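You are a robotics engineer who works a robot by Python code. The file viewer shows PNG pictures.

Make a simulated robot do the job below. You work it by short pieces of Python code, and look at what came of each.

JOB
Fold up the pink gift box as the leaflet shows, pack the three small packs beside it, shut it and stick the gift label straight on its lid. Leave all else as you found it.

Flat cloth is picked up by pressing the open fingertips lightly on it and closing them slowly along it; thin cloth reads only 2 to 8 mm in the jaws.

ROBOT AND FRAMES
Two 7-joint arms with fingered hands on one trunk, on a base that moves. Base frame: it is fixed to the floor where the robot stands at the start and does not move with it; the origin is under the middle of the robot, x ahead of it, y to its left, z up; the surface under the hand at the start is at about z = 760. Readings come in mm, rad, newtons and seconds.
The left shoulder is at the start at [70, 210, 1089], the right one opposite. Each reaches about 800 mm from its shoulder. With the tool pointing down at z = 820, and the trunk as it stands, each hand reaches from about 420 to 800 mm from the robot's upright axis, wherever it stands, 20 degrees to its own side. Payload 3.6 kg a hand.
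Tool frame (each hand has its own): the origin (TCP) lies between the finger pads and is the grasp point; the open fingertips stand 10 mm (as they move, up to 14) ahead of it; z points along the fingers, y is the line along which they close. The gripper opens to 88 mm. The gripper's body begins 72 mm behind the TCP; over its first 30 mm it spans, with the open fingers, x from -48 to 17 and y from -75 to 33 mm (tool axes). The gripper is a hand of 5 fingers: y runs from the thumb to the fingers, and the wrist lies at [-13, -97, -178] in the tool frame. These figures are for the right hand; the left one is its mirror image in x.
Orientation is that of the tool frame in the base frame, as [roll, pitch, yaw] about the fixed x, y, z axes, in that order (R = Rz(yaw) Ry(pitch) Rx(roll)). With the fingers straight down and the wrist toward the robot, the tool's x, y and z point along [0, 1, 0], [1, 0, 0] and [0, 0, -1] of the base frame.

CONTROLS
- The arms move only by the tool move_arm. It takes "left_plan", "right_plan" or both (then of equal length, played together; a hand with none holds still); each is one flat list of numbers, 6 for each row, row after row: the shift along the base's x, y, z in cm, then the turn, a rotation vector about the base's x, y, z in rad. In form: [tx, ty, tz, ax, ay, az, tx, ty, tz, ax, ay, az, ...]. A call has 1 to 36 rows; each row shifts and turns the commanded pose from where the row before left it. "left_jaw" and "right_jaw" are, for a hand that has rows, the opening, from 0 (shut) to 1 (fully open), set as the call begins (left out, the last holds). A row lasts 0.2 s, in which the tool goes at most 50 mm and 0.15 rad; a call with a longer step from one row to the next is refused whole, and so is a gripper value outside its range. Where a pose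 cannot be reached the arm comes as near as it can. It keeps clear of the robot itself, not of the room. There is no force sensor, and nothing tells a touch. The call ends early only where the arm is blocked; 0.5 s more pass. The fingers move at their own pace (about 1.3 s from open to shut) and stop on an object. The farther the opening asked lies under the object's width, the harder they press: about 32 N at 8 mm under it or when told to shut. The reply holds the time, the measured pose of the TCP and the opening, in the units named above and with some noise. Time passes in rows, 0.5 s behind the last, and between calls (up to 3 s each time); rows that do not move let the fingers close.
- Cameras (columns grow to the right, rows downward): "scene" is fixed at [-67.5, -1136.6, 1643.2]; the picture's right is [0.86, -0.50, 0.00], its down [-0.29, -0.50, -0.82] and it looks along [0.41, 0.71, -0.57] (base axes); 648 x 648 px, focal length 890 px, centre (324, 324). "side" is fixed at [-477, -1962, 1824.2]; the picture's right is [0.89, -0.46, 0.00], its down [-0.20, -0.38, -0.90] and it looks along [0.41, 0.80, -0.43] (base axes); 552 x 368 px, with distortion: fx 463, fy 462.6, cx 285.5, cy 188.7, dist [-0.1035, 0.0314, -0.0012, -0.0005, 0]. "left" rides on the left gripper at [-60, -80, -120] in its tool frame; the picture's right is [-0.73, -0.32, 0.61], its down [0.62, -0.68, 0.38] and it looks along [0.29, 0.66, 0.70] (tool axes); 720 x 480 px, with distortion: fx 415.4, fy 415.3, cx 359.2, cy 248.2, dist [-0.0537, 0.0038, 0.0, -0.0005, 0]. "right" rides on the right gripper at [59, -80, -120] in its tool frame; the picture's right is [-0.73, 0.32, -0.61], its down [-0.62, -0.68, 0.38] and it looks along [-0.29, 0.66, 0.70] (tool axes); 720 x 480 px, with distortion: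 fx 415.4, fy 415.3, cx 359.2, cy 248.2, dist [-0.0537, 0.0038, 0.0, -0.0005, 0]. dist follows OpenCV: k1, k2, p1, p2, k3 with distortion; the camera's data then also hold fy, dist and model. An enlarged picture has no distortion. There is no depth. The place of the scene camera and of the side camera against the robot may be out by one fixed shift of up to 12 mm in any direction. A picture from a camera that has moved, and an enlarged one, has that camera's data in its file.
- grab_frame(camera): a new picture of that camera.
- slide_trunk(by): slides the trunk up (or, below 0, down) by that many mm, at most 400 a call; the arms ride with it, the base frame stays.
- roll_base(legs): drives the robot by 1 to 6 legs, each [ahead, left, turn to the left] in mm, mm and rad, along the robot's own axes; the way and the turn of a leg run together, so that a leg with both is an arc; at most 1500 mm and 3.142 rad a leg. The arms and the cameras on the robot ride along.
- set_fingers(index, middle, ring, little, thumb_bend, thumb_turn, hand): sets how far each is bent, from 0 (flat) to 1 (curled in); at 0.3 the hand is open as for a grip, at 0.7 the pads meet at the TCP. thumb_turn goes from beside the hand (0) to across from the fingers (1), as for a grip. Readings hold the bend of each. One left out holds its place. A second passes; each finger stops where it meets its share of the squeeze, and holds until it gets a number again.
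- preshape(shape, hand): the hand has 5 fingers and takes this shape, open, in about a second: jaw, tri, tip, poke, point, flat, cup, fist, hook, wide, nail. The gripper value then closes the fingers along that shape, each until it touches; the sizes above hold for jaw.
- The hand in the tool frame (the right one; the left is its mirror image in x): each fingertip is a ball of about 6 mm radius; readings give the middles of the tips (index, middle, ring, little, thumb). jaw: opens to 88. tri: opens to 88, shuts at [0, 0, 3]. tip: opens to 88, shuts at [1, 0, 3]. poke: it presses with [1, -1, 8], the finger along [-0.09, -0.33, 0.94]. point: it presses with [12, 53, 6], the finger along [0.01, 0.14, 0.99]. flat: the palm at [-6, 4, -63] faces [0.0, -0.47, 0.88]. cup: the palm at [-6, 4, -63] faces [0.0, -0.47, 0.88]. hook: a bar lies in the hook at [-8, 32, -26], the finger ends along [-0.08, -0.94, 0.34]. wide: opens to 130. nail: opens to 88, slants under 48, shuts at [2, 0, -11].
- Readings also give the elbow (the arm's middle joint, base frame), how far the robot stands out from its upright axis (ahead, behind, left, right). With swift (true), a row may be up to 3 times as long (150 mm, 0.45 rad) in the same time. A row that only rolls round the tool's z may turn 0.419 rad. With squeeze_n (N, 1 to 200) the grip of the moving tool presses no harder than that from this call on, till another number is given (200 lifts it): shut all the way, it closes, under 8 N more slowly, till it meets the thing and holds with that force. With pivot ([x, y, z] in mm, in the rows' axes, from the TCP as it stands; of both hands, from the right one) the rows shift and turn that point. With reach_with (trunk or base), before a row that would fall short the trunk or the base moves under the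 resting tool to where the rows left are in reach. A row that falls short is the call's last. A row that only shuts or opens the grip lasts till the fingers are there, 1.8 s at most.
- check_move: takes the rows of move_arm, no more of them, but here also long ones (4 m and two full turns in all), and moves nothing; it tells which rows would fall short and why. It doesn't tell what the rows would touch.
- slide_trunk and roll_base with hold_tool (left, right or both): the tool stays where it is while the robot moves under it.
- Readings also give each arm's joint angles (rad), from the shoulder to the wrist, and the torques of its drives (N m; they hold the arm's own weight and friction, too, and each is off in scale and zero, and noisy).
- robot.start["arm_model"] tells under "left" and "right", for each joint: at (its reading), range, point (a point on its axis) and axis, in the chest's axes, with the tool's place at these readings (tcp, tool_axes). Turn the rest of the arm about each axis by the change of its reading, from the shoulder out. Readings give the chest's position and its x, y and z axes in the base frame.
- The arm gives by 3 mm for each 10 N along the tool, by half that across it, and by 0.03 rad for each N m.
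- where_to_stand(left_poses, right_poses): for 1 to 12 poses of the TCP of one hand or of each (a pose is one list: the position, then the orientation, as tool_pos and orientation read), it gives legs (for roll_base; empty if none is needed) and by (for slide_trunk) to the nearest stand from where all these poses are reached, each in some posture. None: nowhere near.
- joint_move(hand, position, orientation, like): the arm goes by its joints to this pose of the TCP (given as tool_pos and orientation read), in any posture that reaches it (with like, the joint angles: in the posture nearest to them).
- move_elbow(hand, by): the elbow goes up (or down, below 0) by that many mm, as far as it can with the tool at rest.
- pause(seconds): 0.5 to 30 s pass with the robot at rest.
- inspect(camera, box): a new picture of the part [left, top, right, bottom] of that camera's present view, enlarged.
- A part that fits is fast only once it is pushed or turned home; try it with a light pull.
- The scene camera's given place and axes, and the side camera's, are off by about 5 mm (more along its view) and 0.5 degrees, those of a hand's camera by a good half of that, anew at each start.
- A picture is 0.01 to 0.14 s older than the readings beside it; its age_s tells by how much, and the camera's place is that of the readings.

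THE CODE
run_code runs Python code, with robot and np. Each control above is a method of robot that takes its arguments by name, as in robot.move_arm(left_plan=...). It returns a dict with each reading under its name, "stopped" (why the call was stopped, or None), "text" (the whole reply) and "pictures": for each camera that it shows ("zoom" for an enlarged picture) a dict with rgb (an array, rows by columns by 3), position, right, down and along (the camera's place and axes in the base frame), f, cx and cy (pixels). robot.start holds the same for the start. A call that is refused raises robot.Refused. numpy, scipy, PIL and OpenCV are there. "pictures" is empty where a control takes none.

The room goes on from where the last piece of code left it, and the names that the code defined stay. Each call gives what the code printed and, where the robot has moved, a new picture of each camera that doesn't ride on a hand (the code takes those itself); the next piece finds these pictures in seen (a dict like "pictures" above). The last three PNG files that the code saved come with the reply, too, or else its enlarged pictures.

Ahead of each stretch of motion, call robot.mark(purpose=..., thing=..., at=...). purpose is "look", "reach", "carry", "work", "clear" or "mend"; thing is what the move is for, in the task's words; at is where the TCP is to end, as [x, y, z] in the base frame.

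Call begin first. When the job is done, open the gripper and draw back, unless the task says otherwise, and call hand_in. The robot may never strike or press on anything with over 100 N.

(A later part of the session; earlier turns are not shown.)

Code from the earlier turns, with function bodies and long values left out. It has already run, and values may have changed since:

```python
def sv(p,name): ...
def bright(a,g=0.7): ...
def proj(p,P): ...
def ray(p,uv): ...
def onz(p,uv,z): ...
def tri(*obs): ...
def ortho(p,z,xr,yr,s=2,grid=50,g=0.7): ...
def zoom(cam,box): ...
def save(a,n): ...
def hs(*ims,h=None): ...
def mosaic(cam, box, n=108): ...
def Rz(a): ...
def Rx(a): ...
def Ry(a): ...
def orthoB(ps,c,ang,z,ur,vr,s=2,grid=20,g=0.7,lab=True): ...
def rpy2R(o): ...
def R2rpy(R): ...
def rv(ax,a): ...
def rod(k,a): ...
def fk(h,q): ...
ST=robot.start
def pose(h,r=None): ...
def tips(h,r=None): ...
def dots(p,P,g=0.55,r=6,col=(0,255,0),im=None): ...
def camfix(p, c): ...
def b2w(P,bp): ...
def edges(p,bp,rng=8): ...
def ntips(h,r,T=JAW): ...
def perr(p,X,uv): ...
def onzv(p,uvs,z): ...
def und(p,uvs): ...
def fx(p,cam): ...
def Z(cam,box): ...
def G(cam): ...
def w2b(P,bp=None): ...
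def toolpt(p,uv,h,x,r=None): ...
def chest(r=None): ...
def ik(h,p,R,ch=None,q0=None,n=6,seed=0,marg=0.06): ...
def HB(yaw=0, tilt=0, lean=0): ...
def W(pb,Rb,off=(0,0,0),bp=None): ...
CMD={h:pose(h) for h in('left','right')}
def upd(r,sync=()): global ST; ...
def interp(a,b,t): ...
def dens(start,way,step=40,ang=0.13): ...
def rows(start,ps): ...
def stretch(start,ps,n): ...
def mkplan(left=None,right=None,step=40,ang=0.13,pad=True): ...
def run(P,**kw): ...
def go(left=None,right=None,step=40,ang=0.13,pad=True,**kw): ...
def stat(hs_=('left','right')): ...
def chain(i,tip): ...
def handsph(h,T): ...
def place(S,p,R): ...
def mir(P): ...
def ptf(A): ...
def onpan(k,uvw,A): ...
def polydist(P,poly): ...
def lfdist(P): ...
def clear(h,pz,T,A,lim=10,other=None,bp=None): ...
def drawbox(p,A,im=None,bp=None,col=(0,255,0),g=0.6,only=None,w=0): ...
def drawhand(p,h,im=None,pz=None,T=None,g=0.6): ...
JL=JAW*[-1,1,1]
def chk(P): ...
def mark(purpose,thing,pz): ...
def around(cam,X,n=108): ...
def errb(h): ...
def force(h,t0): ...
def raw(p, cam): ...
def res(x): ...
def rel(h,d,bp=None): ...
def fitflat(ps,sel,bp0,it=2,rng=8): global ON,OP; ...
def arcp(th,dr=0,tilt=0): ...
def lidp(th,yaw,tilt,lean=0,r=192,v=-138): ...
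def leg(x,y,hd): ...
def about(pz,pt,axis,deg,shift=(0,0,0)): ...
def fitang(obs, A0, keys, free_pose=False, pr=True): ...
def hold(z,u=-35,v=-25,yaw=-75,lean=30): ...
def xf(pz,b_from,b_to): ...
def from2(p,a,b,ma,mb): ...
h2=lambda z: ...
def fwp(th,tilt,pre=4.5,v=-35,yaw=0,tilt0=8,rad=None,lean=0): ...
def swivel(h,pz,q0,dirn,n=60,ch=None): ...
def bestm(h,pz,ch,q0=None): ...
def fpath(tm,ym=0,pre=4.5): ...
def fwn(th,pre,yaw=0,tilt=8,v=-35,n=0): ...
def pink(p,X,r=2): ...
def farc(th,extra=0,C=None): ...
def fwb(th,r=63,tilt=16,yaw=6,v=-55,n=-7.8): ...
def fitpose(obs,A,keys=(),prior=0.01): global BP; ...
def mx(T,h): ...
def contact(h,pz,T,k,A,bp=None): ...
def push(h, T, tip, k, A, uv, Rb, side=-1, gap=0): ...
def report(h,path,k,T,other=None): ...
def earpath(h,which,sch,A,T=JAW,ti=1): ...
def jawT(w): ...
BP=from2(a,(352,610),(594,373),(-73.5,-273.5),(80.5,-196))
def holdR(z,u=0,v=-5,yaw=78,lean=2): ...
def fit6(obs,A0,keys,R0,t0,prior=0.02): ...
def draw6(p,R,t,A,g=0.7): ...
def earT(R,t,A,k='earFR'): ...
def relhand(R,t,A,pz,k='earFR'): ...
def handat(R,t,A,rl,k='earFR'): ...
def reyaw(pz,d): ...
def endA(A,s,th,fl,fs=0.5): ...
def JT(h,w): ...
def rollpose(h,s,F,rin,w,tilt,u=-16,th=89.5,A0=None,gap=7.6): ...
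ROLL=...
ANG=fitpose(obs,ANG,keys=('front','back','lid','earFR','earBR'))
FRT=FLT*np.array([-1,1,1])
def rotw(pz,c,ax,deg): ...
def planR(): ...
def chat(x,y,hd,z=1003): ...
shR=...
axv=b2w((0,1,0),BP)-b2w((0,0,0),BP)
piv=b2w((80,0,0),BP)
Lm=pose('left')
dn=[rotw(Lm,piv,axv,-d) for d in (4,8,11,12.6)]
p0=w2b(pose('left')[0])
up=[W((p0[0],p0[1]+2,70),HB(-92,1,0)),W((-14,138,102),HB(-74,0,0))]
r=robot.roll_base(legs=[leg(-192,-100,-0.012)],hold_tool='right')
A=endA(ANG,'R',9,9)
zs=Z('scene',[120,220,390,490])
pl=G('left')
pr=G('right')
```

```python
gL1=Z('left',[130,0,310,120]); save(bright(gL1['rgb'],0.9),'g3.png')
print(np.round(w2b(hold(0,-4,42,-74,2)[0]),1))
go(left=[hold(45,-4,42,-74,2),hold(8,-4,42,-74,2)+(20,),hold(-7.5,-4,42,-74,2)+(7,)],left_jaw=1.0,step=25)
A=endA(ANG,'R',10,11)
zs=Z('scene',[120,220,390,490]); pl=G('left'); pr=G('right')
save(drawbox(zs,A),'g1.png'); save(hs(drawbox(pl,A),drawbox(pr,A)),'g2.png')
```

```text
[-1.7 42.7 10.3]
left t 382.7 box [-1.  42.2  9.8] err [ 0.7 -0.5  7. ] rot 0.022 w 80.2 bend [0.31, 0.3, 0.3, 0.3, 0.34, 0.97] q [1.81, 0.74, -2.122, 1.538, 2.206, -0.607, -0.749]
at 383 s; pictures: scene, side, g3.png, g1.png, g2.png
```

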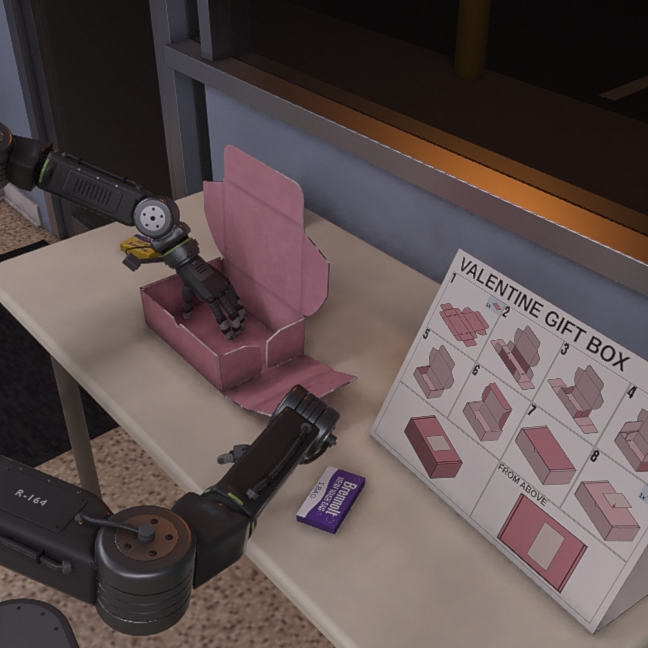

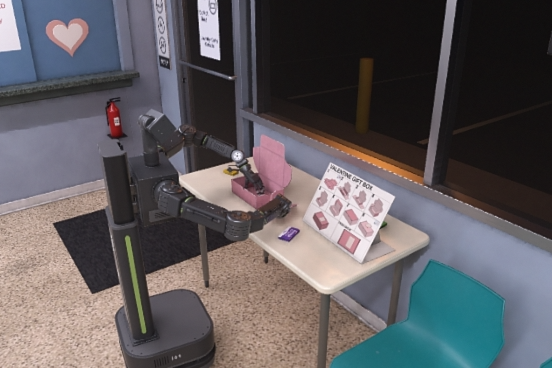

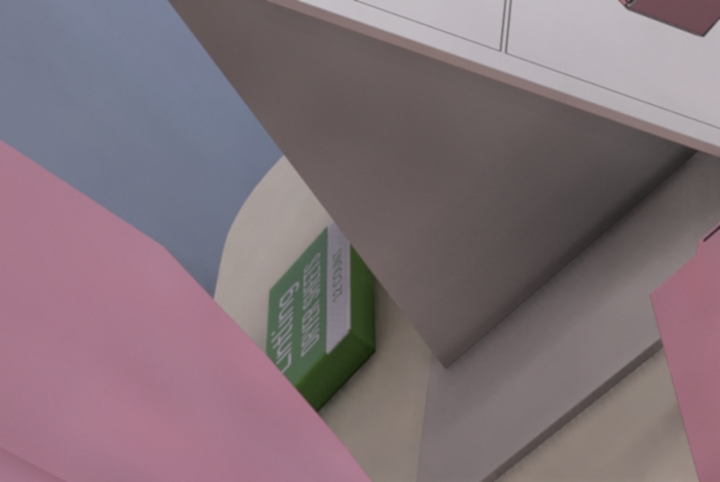

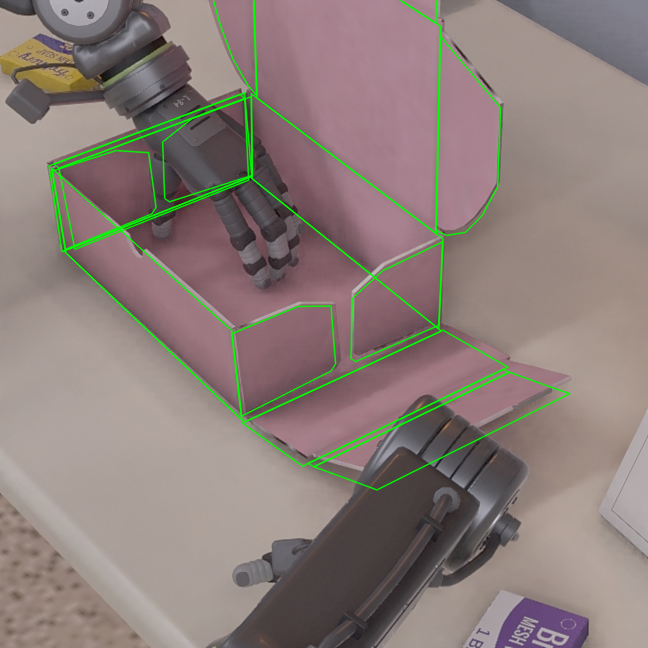

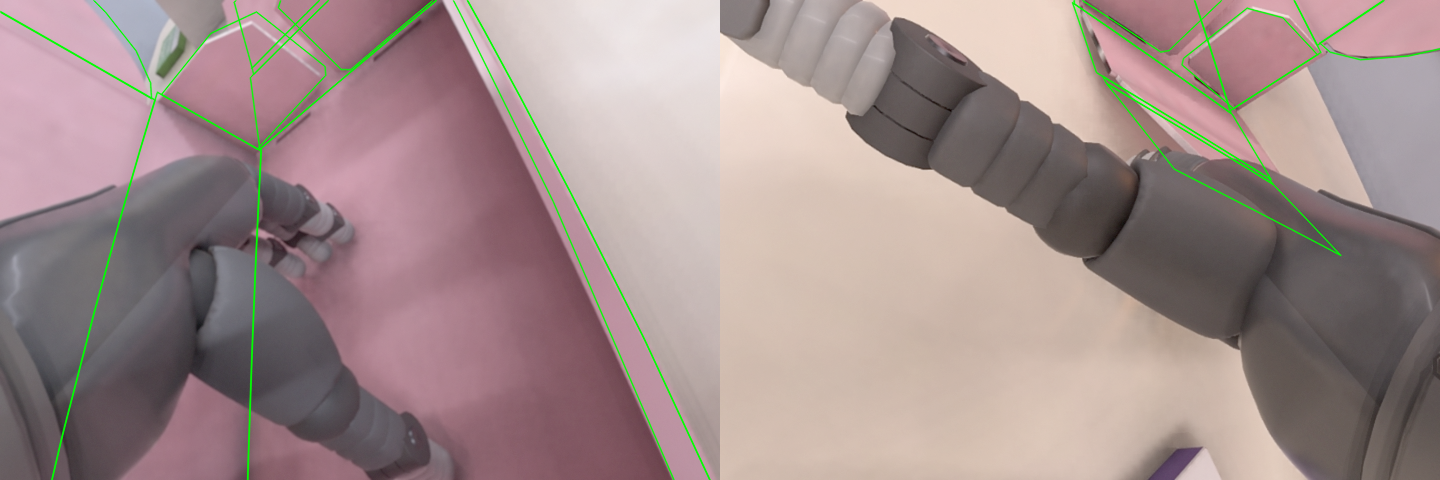

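```python
gL2=Z('left',[110,0,260,100]); save(bright(gL2['rgb'],0.9),'g3.png')
obs=[(zs,'flapR',(278,-175.5,0),(502,102)),(zs,'back',(152,-119.5,0),(443,236)),(zs,'inR',(73.5,-273.5,0),(571,377)),(zs,'outR',(80.5,-196,0),(510,359)),(zs,'outR',(-80.5,-196,0),(305,458)),
(zs,'earBR',(134,-195,0),(354,292)),(zs,'earBR',(146,-170,0),(382,265)),(zs,'front',(-152,119.5,0),(52,168)),(zs,'front',(-79,119.5,-1.4),(62,250)),(zs,'front',(-152,-119.5,0),(234,328)),(zs,'front',(-79,-119.5,-1.4),(241,415)),(zs,'earFR',(-146,-170,0),(298,303)),(zs,'earFR',(-134,-195,0),(333,303)),
(pl,'back',(152,-119.5,0),(156,100)),(pl,'earBR',(134,-195,0),(250,24)),(pr,'earBR',(134,-195,0),(526,7)),(pr,'back',(152,-119.5,0),(603,49))]
A=fitpose(obs,A,keys=('front','back','lid','earFR','earBR','outR','inR')); print(BP)
ANG.update({k:A[k] for k in ('front','back','lid','earFR','earBR')})
oth=('left',pose('left'),JL)
raiseR,pjR=planR(); raiseR=raiseR[1:]
print(np.round(w2b(pose('right')[0])),np.round(w2b(tips('right')[1])))
for q in raiseR: print(np.round(w2b(q[0])),np.round(w2b(q[0]+q[1]@FRT[1])),clear('right',q,FRT,{**ANG,'outR':0},lim=15,other=oth))
rpR=[rollpose('right','R',*x,A0=ANG)[0] for x in ROLL]
for x in ROLL[2:6]:
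    q,A_,T=rollpose('right','R',*x,A0=ANG); print(x[0],clear('right',q,T,A_,lim=15,other=oth).keys(), clear('left',pose('left'),JL,A_,lim=15))
P=mkplan(right=raiseR+[pjR]+rpR); print(len(P['right']),chk(P))
```

```text
dpose [2.3 3.4] 0.6 {'front': 88.8, 'back': 85.9, 'lid': 0.9, 'earFR': 91.1, 'earBR': 88.6, 'outR': 11.7, 'inR': 7.6} [ 0.1  0.4  0.1 -1.3 -0.9  0.2 -0.8 -0.2  0.4  0.1 -1.7  0.5  0.3  0.2 -0.9 -1.1  1.3  1.  -0.3 -0.7  1.   1.   1.4 -0.3  0.1 -0.7 -1.6  0.1  1.2 -1.   0.9
 -0.7 -1.4  1.2]
[387.783   6.019   0.127 759.945]
[ -96. -317.   -7.] [ -45. -241.   11.]
[ -80. -305.   35.] [ -36. -229.   50.] {}
[ -73. -293.   56.] [ -33. -215.   71.] {}
[ -64. -278.   75.] [ -29. -197.   90.] {}
[ -52. -262.   88.] [ -25. -178.  103.] {}
[ -42. -243.   94.] [ -22. -157.  113.] {}
[ -31. -217.   95.] [ -19. -131.  118.] {}
70 dict_keys(['outR', 'inR']) {'base': ('th2', -1.4), 'table': ('th2', 1.4)}
90 dict_keys(['earFR', 'outR', 'stripR', 'inR']) {'base': ('th2', -1.4), 'table': ('th2', 1.4)}
105 dict_keys(['earFR', 'outR', 'stripR', 'inR']) {'base': ('th2', -1.4), 'table': ('th2', 1.4)}
120 dict_keys(['earFR', 'outR', 'stripR', 'inR']) {'base': ('th2', -1.4), 'table': ('th2', 1.4)}
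every row is in reach
21 True
at 383 s; pictures: scene, side, g3.png
```

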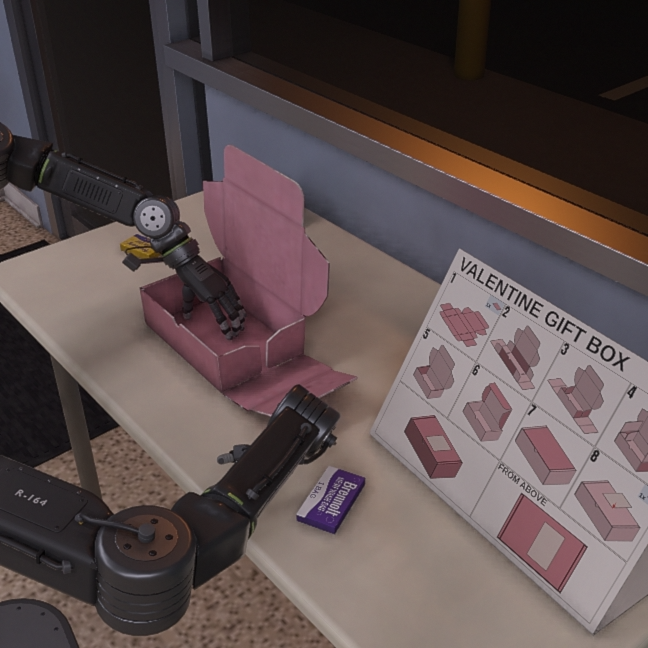

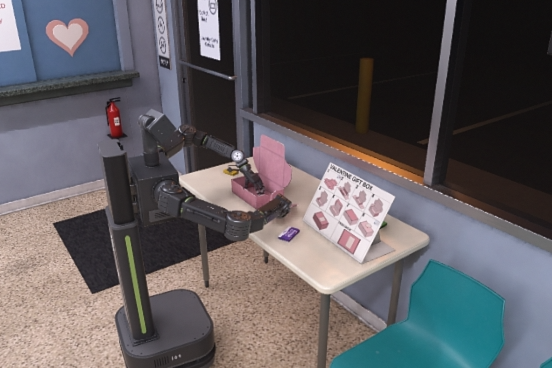

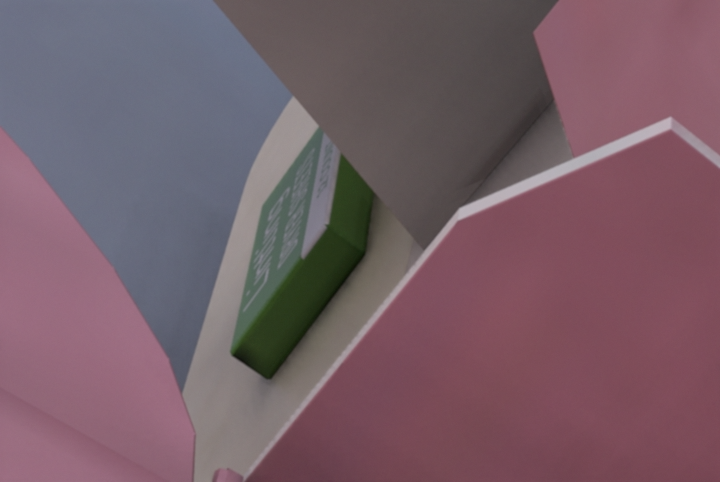

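```python
mark('work','right end wall of the gift box',raiseR[-1])
go(right=[q+(25,) for q in raiseR])
zs0=Z('scene',[160,250,360,450])
mark('work','right inner end panel of the gift box',rpR[-1])
go(right=[pjR+(8,)],right_jaw=1.0,squeeze_n=12)
A=endA(ANG,'R',86,20)
zs=Z('scene',[160,250,360,450]); pl=G('left'); pr=G('right')
save(hs(drawbox(zs0,A),drawbox(zs,A)),'g1.png'); save(hs(drawbox(pl,A),drawbox(pr,A)),'g2.png')
```

```text
right t 386.8 box [ -32. -216.   94.] err [-0.7  0.6 -1.1] rot 0.001 w 138.8 bend [0.0, 0.01, 0.0, 0.0, 0.0, 0.03] q [1.538, 0.588, -1.466, 1.178, 2.169, -1.307, -1.154]
right t 389.6 box [ -26.2 -167.6   96.4] err [-1.2 -0.1  0.6] rot 0.004 w 84.8 bend [0.33, 0.31, 0.3, 0.31, 0.12, 0.97] q [1.319, 0.534, -1.243, 1.072, 2.412, -1.272, -1.363]
at 391 s; pictures: scene, side, g1.png, g2.png
```

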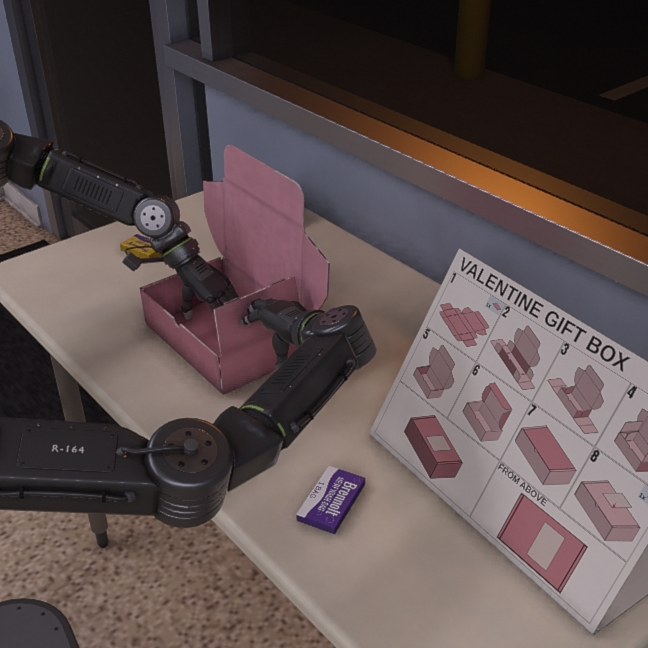

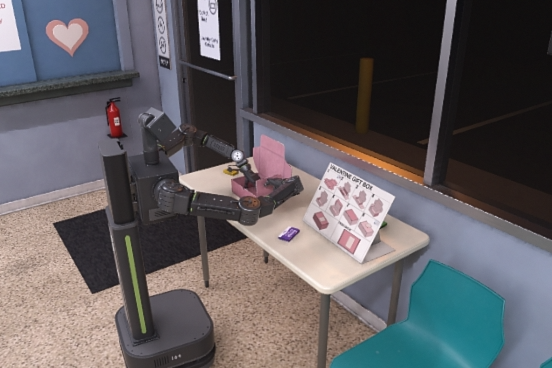

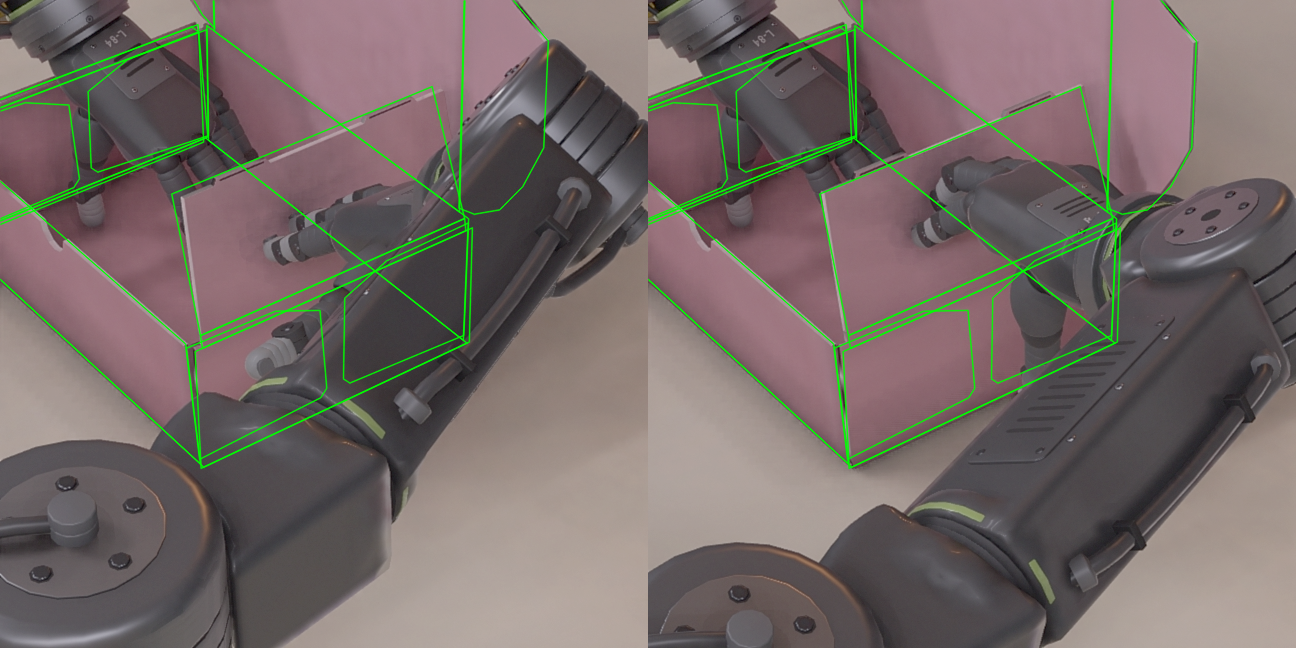

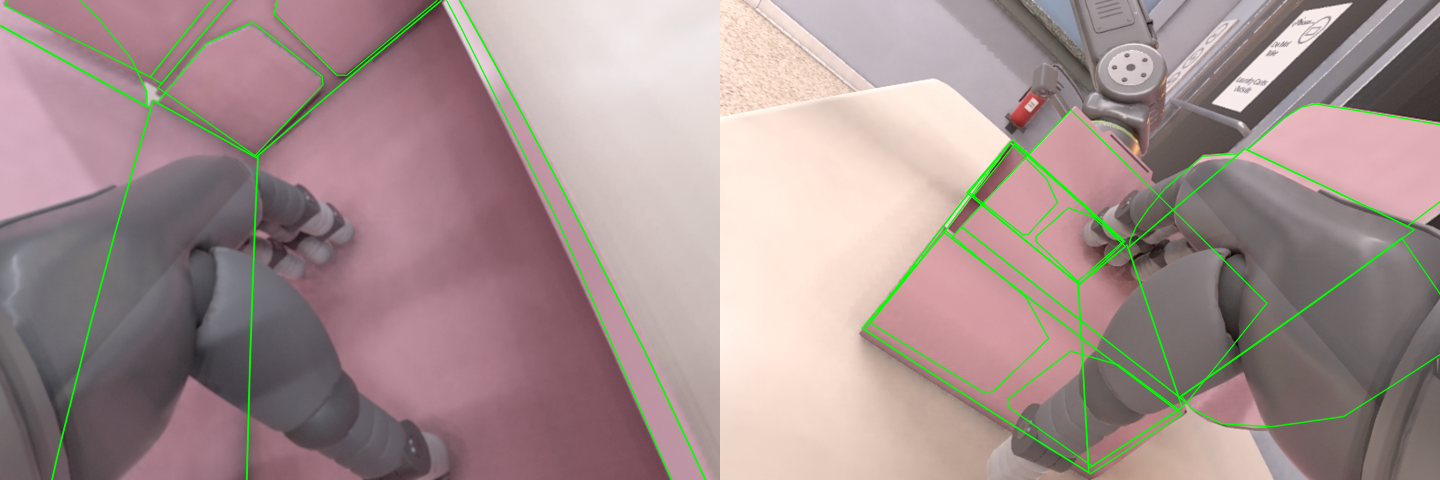

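```python
wB=[rollpose('right','R',F,rin,60,tl,A0=ANG)[0]+(14,) for F,rin,tl in [(30,39,31),(50,42,33),(70,45,35),(90,47,35),(105,47,31)]]
go(right=wB,right_jaw=60/88)
p1=G('left')
q=[rollpose('right','R',*x,A0=ANG)[0] for x in [(120,47,52,25),(135,45,43,20),(150,44,32,15),(163,43,23,10)]]
print([np.round(w2b(x[0])) for x in q])
go(right=[q[0]+(12,),q[1]+(12,)],right_jaw=41/88)
go(right=[q[2]+(12,),q[3]+(12,)],right_jaw=20/88)
print(np.round([w2b(t) for t in tips('right')],1))
A=endA(ANG,'R',89,163)
zs=Z('scene',[160,250,360,450]); pl=G('left'); pr=G('right')
save(drawbox(zs,A),'g1.png'); save(hs(drawbox(pl,A),drawbox(pr,A)),'g2.png')
save(bright(Z('left',[120,0,480,240])['rgb']),'g3.png')
```

```text
right t 395.6 box [ -25.3 -104.2   62.9] err [-0.3  0.   1.5] rot 0.004 w 61.9 bend [0.42, 0.41, 0.43, 0.43, 0.43, 0.99] q [1.253, 0.424, -1.26, 1.077, 2.374, -1.145, -1.372]
[array([ -25., -104.,   54.]), array([ -25., -107.,   48.]), array([ -25., -110.,   43.]), array([ -25., -114.,   40.])]
right t 397.3 box [ -25.5 -106.2   48.8] err [-0.5  1.1  0.6] rot 0.004 w 51.8 bend [0.43, 0.43, 0.47, 0.47, 0.51, 1.0] q [1.36, 0.417, -1.401, 1.108, 2.29, -1.117, -1.272]
right t 398.7 box [ -25.5 -112.3   40.9] err [-0.5  2.   1. ] rot 0.003 w 39.0 bend [0.49, 0.49, 0.49, 0.53, 0.57, 1.0] q [1.431, 0.393, -1.485, 1.124, 2.178, -1.133, -1.164]
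[[ -30.9  -83.    42.9]
 [ -16.9  -83.2   43.1]
 [  -2.   -82.6   46.8]
 [  10.5  -88.4   55.3]
 [ -25.2 -130.    35.3]]
at 401 s; pictures: scene, side, g1.png, g2.png, g3.png
```

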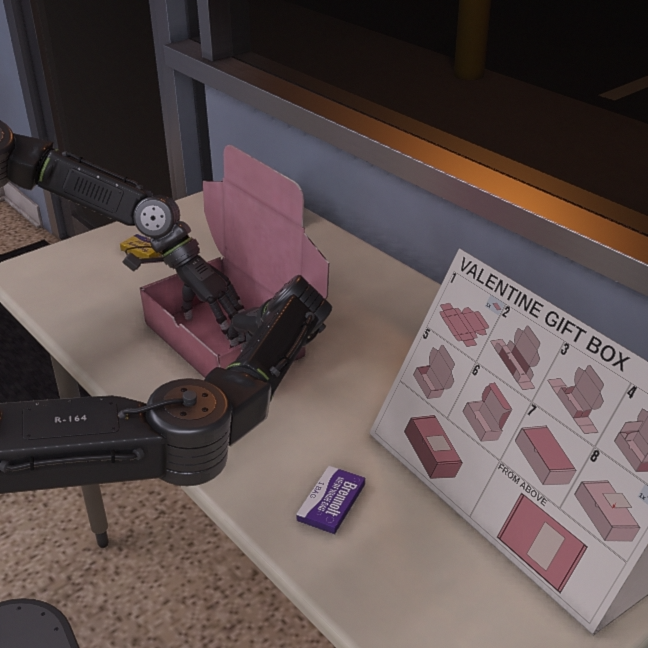

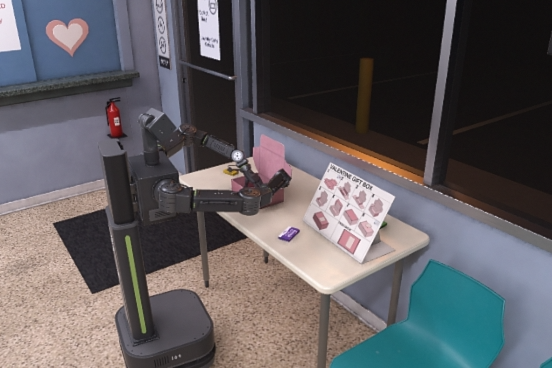

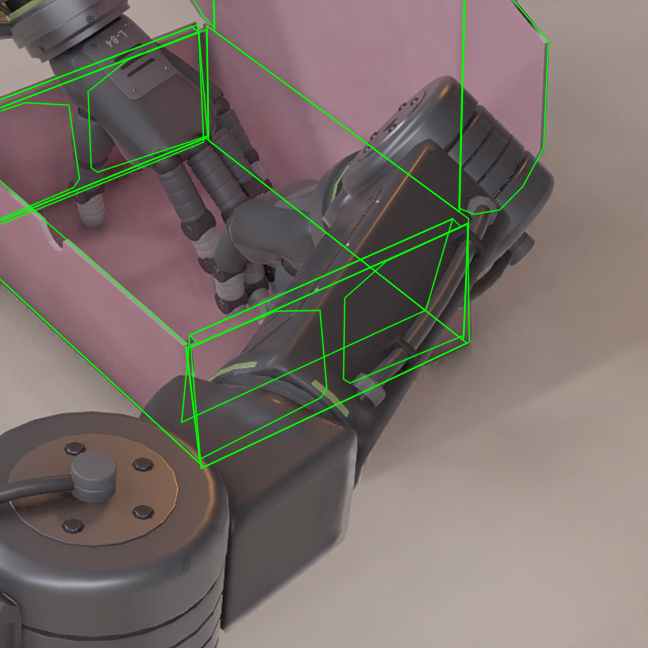

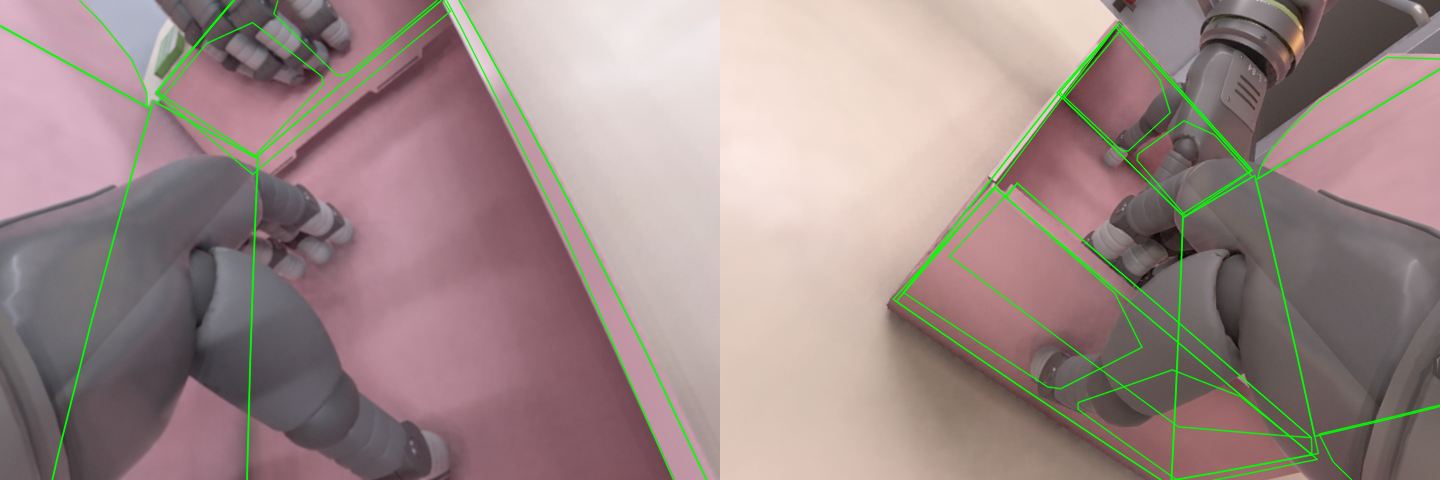

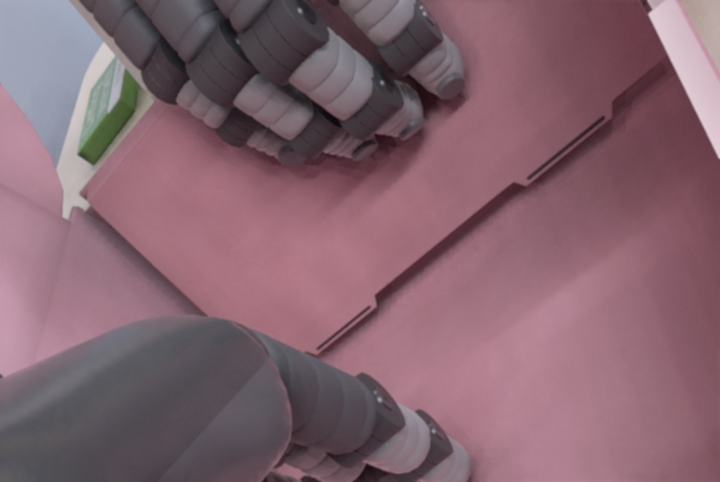

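```python
pz=W((-25,-118,38.5),HB(90,6,0))
go(right=[pz+(2,)],right_jaw=0,squeeze_n=32)
print(np.round([w2b(t) for t in tips('right')],1))
za=Z('left',[120,0,480,240]); save(bright(za['rgb']),'g3.png')
```

```text
right t 404.1 box [ -25.4 -119.3   38.2] err [-0.4 -1.3 -0.3] rot 0.006 w 20.8 bend [0.6, 0.59, 0.6, 0.61, 0.63, 1.0] q [1.459, 0.389, -1.515, 1.133, 2.135, -1.141, -1.126]
[[ -30.  -101.6   37. ]
 [ -15.8 -100.6   38.5]
 [  -2.5 -101.4   39.5]
 [  10.9 -102.2   50.2]
 [ -25.4 -129.4   36.1]]
at 405 s; pictures: scene, side, g3.png
```

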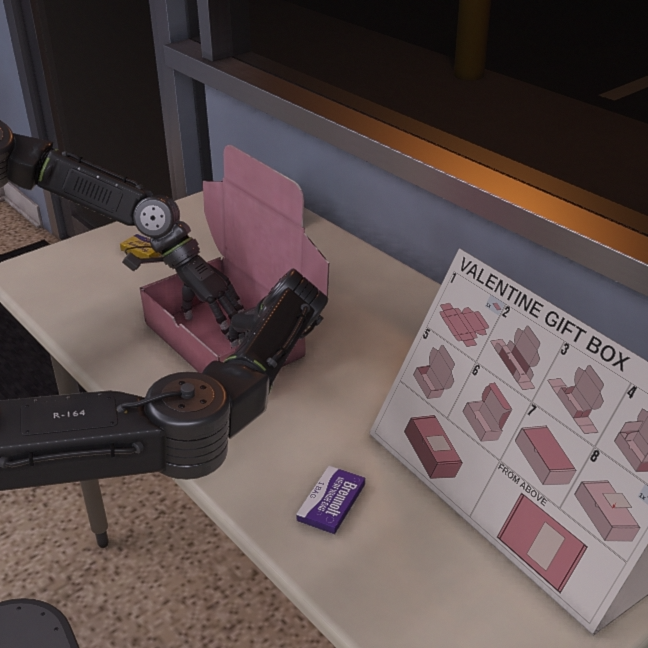

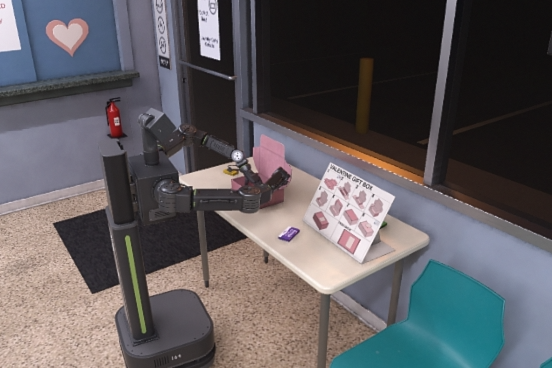

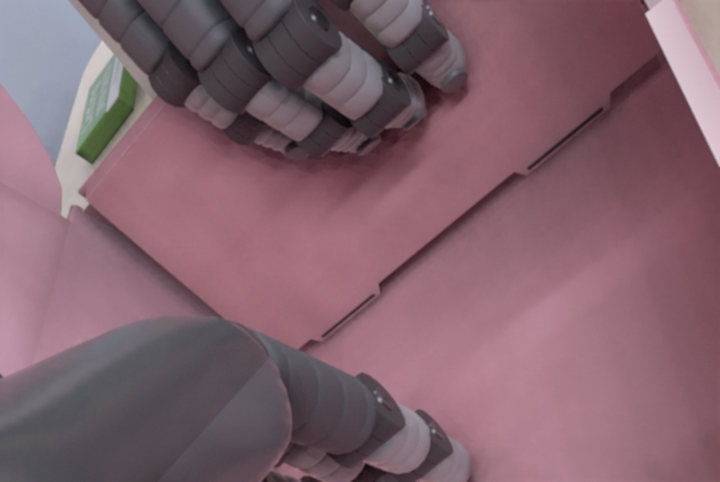

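```python
pm=pose('right'); tt=(tips('right')[4]-pm[0])@pm[1]; thb=w2b(tips('right')[4])
pz=W((thb[0],thb[1]-2.0,thb[2]+2.5),HB(90,13,0),tt); print(np.round(w2b(pz[0]),1))
go(right=[pz+(2,)],right_jaw=0,squeeze_n=32)
print(np.round([w2b(t) for t in tips('right')],1))
za=Z('left',[120,0,480,240]); save(bright(za['rgb']),'g3.png')
```

```text
[ -25.4 -121.6   41.8]
right t 408.0 box [ -26.1 -121.    38.1] err [-0.6  0.6 -3.8] rot 0.009 w 19.6 bend [0.6, 0.6, 0.6, 0.61, 0.64, 1.0] q [1.417, 0.424, -1.478, 1.131, 2.222, -1.126, -1.21]
[[ -31.  -103.7   38.1]
 [ -16.1 -102.    40.4]
 [  -3.7 -103.5   42.7]
 [   9.5 -106.8   51.4]
 [ -25.5 -129.1   37.2]]
at 409 s; pictures: scene, side, g3.png
```

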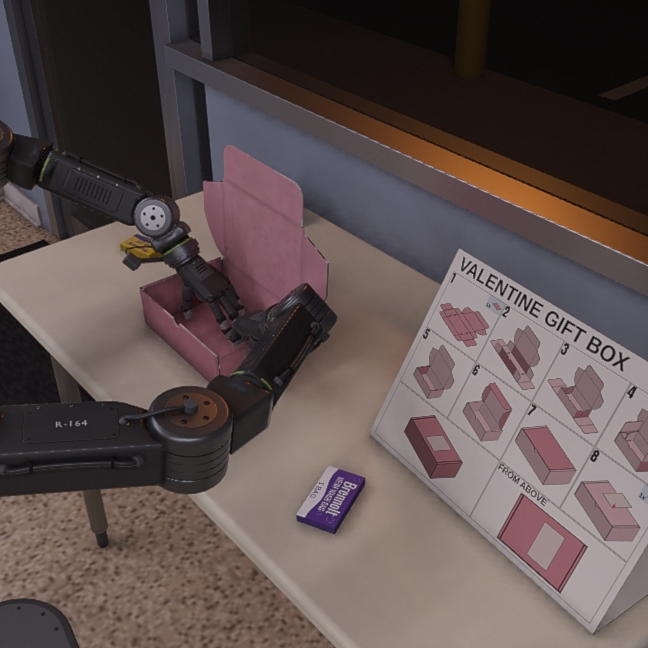

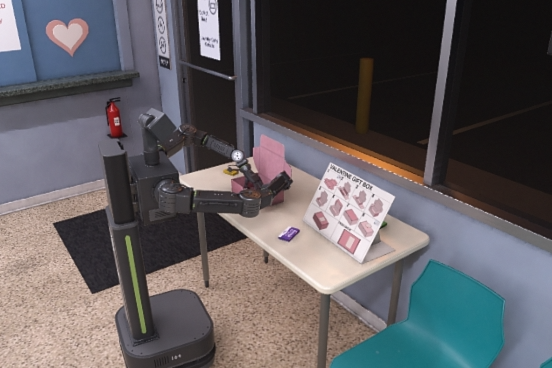

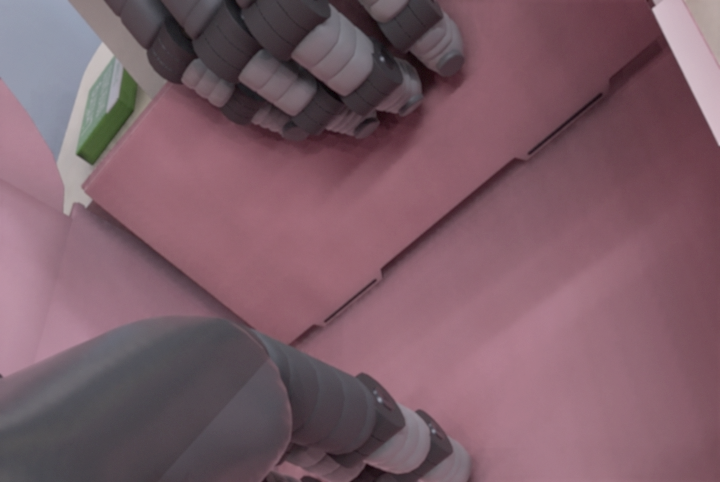

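```python
za=Z('left',[350,0,470,80]); zb=Z('left',[230,110,350,190]); zc=Z('left',[130,50,250,130]); zd=Z('right',[220,140,340,220])
save(hs(bright(za['rgb'],0.55),bright(zb['rgb'],0.55)),'g1.png'); save(hs(bright(zc['rgb'],0.6),bright(zd['rgb'],0.7)),'g2.png')
A=endA(ANG,'R',90,180); pl=G('left'); pr=G('right'); save(hs(drawbox(pl,A),drawbox(pr,A)),'g3.png')
```

```text
at 414 s; pictures: g1.png, g2.png, g3.png
```

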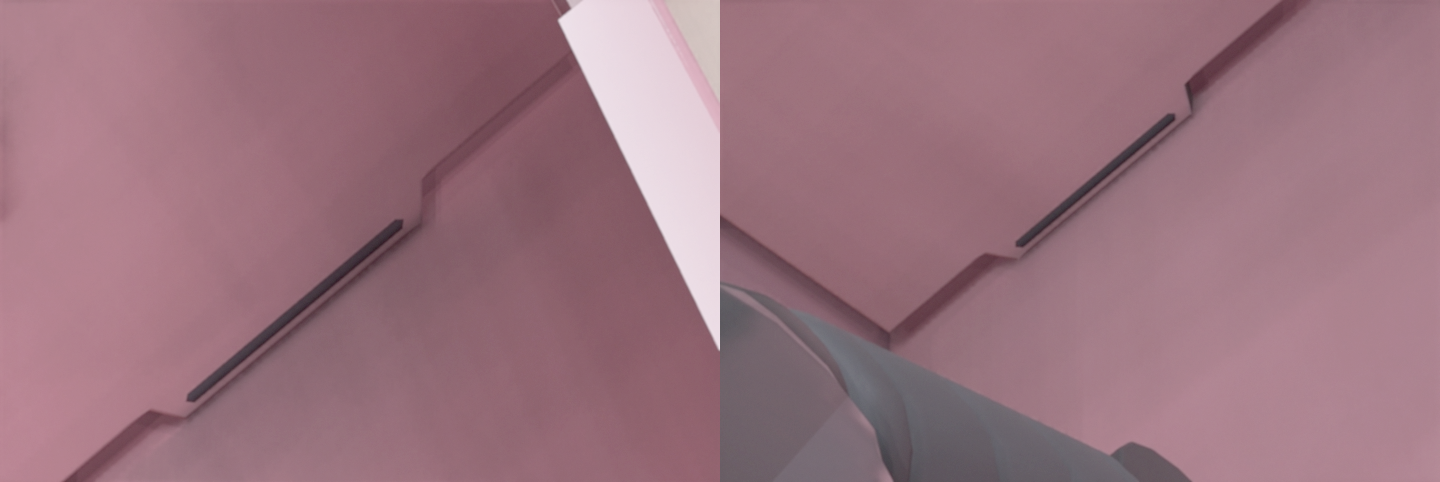

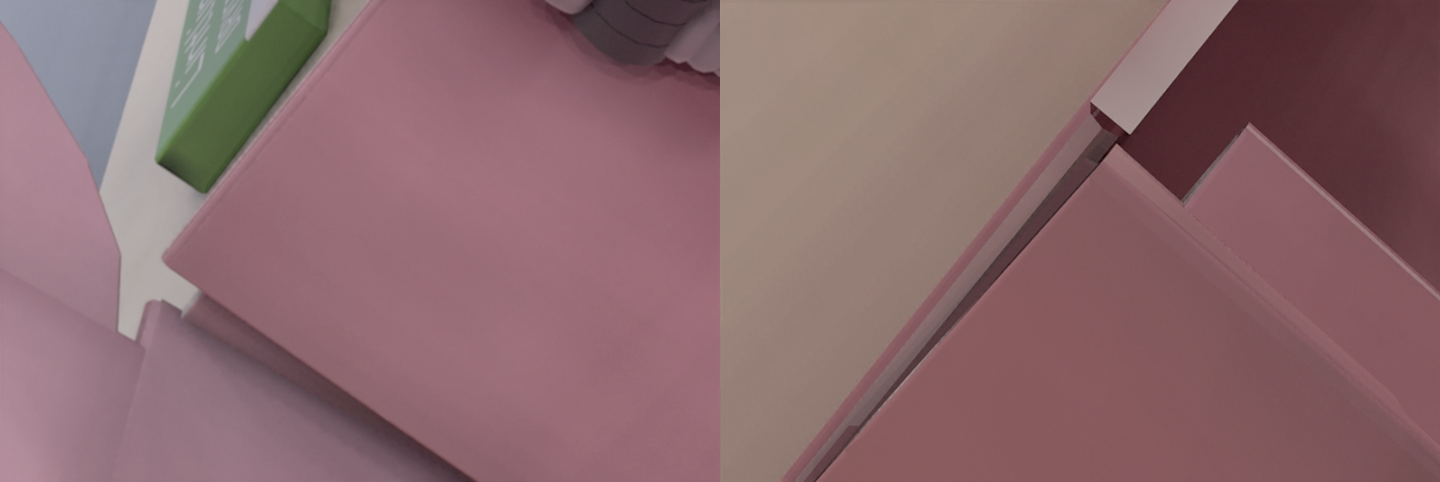

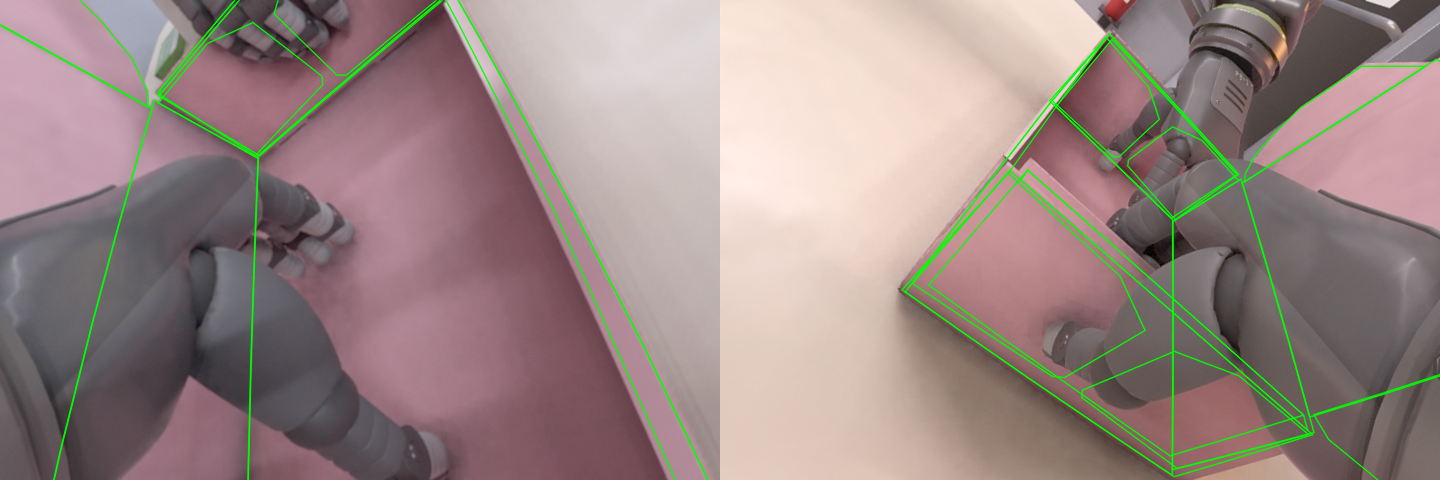

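```python
pm=pose('right'); tt=(tips('right')[4]-pm[0])@pm[1]; thb=w2b(tips('right')[4])
pz=W((thb[0],thb[1]-4.5,thb[2]+2.0),HB(90,20,0),tt); print(np.round(w2b(pz[0]),1))
P=mkplan(right=[pz+(1.5,)]); print(len(P['right']))
if chk(P): run(P,right_jaw=0,squeeze_n=40)
print(np.round([w2b(t) for t in tips('right')],1))
za=Z('left',[350,0,470,80]); zb=Z('left',[230,110,350,190])
save(hs(bright(za['rgb'],0.55),bright(zb['rgb'],0.55)),'g1.png')
```

```text
[ -26.  -125.7   41.1]
3
every row is in reach
right t 416.9 box [ -26.  -123.2   38.7] err [ 0.1  2.4 -2.4] rot 0.021 w 9.1 bend [0.65, 0.65, 0.65, 0.63, 0.68, 1.0] q [1.353, 0.443, -1.407, 1.103, 2.29, -1.145, -1.299]
[[ -34.2 -110.7   39.9]
 [ -17.1 -111.3   39.4]
 [  -2.6 -110.2   43.7]
 [   9.4 -112.4   53. ]
 [ -27.  -126.9   37.4]]
at 418 s; pictures: scene, side, g1.png
```

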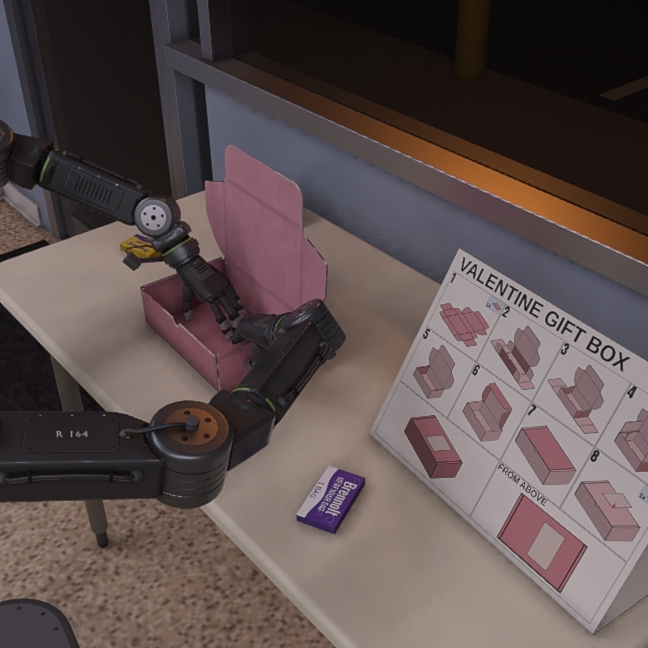

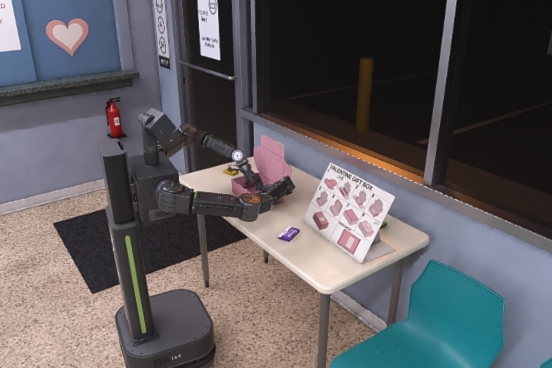

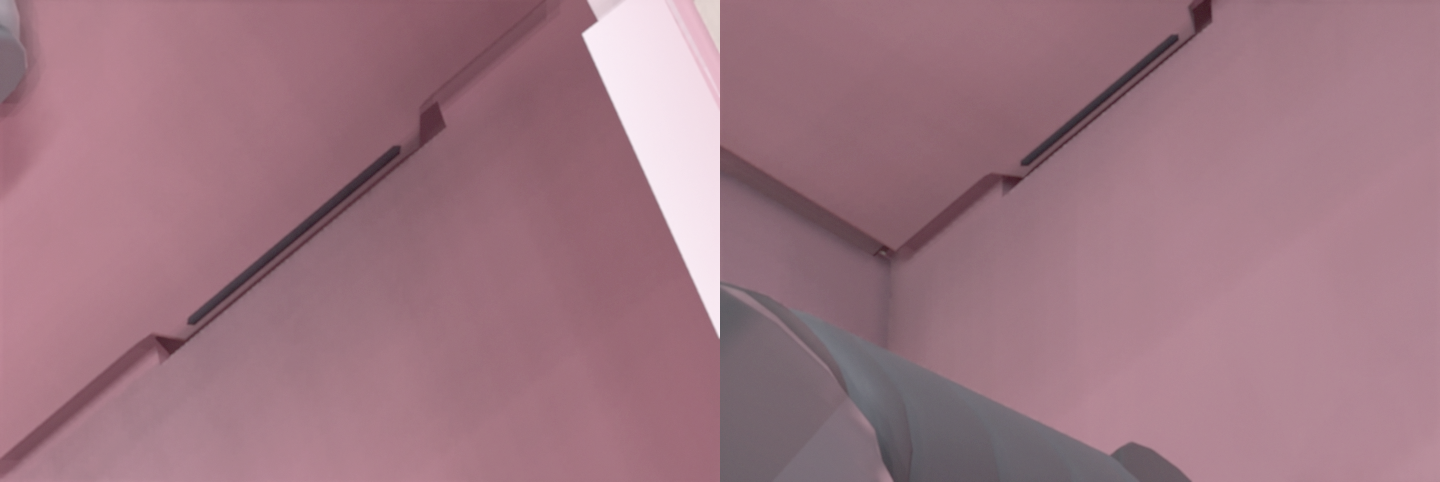

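```python
pz=W((-25.8,-120.5,33.8),HB(90,6,0))
go(right=[pz+(3,)],squeeze_n=32)
za=Z('left',[350,0,470,80]); zb=Z('left',[230,110,350,190])
mark('clear','right end wall of the gift box',pose('right'))
r=robot.move_arm(right_plan=[0,0,0.3,0,0,0],right_jaw=0.5); upd(r); CMD['right']=(CMD['right'][0]+np.array([0,0,3.]),CMD['right'][1]); stat(('right',))
zc=Z('left',[350,0,470,80]); zd=Z('left',[230,110,350,190])
save(hs(bright(za['rgb'],0.55),bright(zb['rgb'],0.55)),'g1.png'); save(hs(bright(zc['rgb'],0.55),bright(zd['rgb'],0.55)),'g2.png')
pl=G('left'); pr=G('right'); save(hs(pl['rgb'],pr['rgb']),'g3.png')
```

```text
right t 421.2 box [ -26.9 -123.2   39.7] err [-1.1 -2.7  5.9] rot 0.009 w 9.3 bend [0.67, 0.66, 0.67, 0.66, 0.68, 1.0] q [1.475, 0.393, -1.546, 1.131, 2.168, -1.136, -1.148]
right t 423.3 box [ -25.6 -119.1   37.1] err [0.2 1.4 0.3] rot 0.005 w 28.5 bend [0.56, 0.56, 0.56, 0.57, 0.6, 1.0] q [1.475, 0.393, -1.55, 1.136, 2.162, -1.129, -1.138]
at 426 s; pictures: scene, side, g1.png, g2.png, g3.png
```

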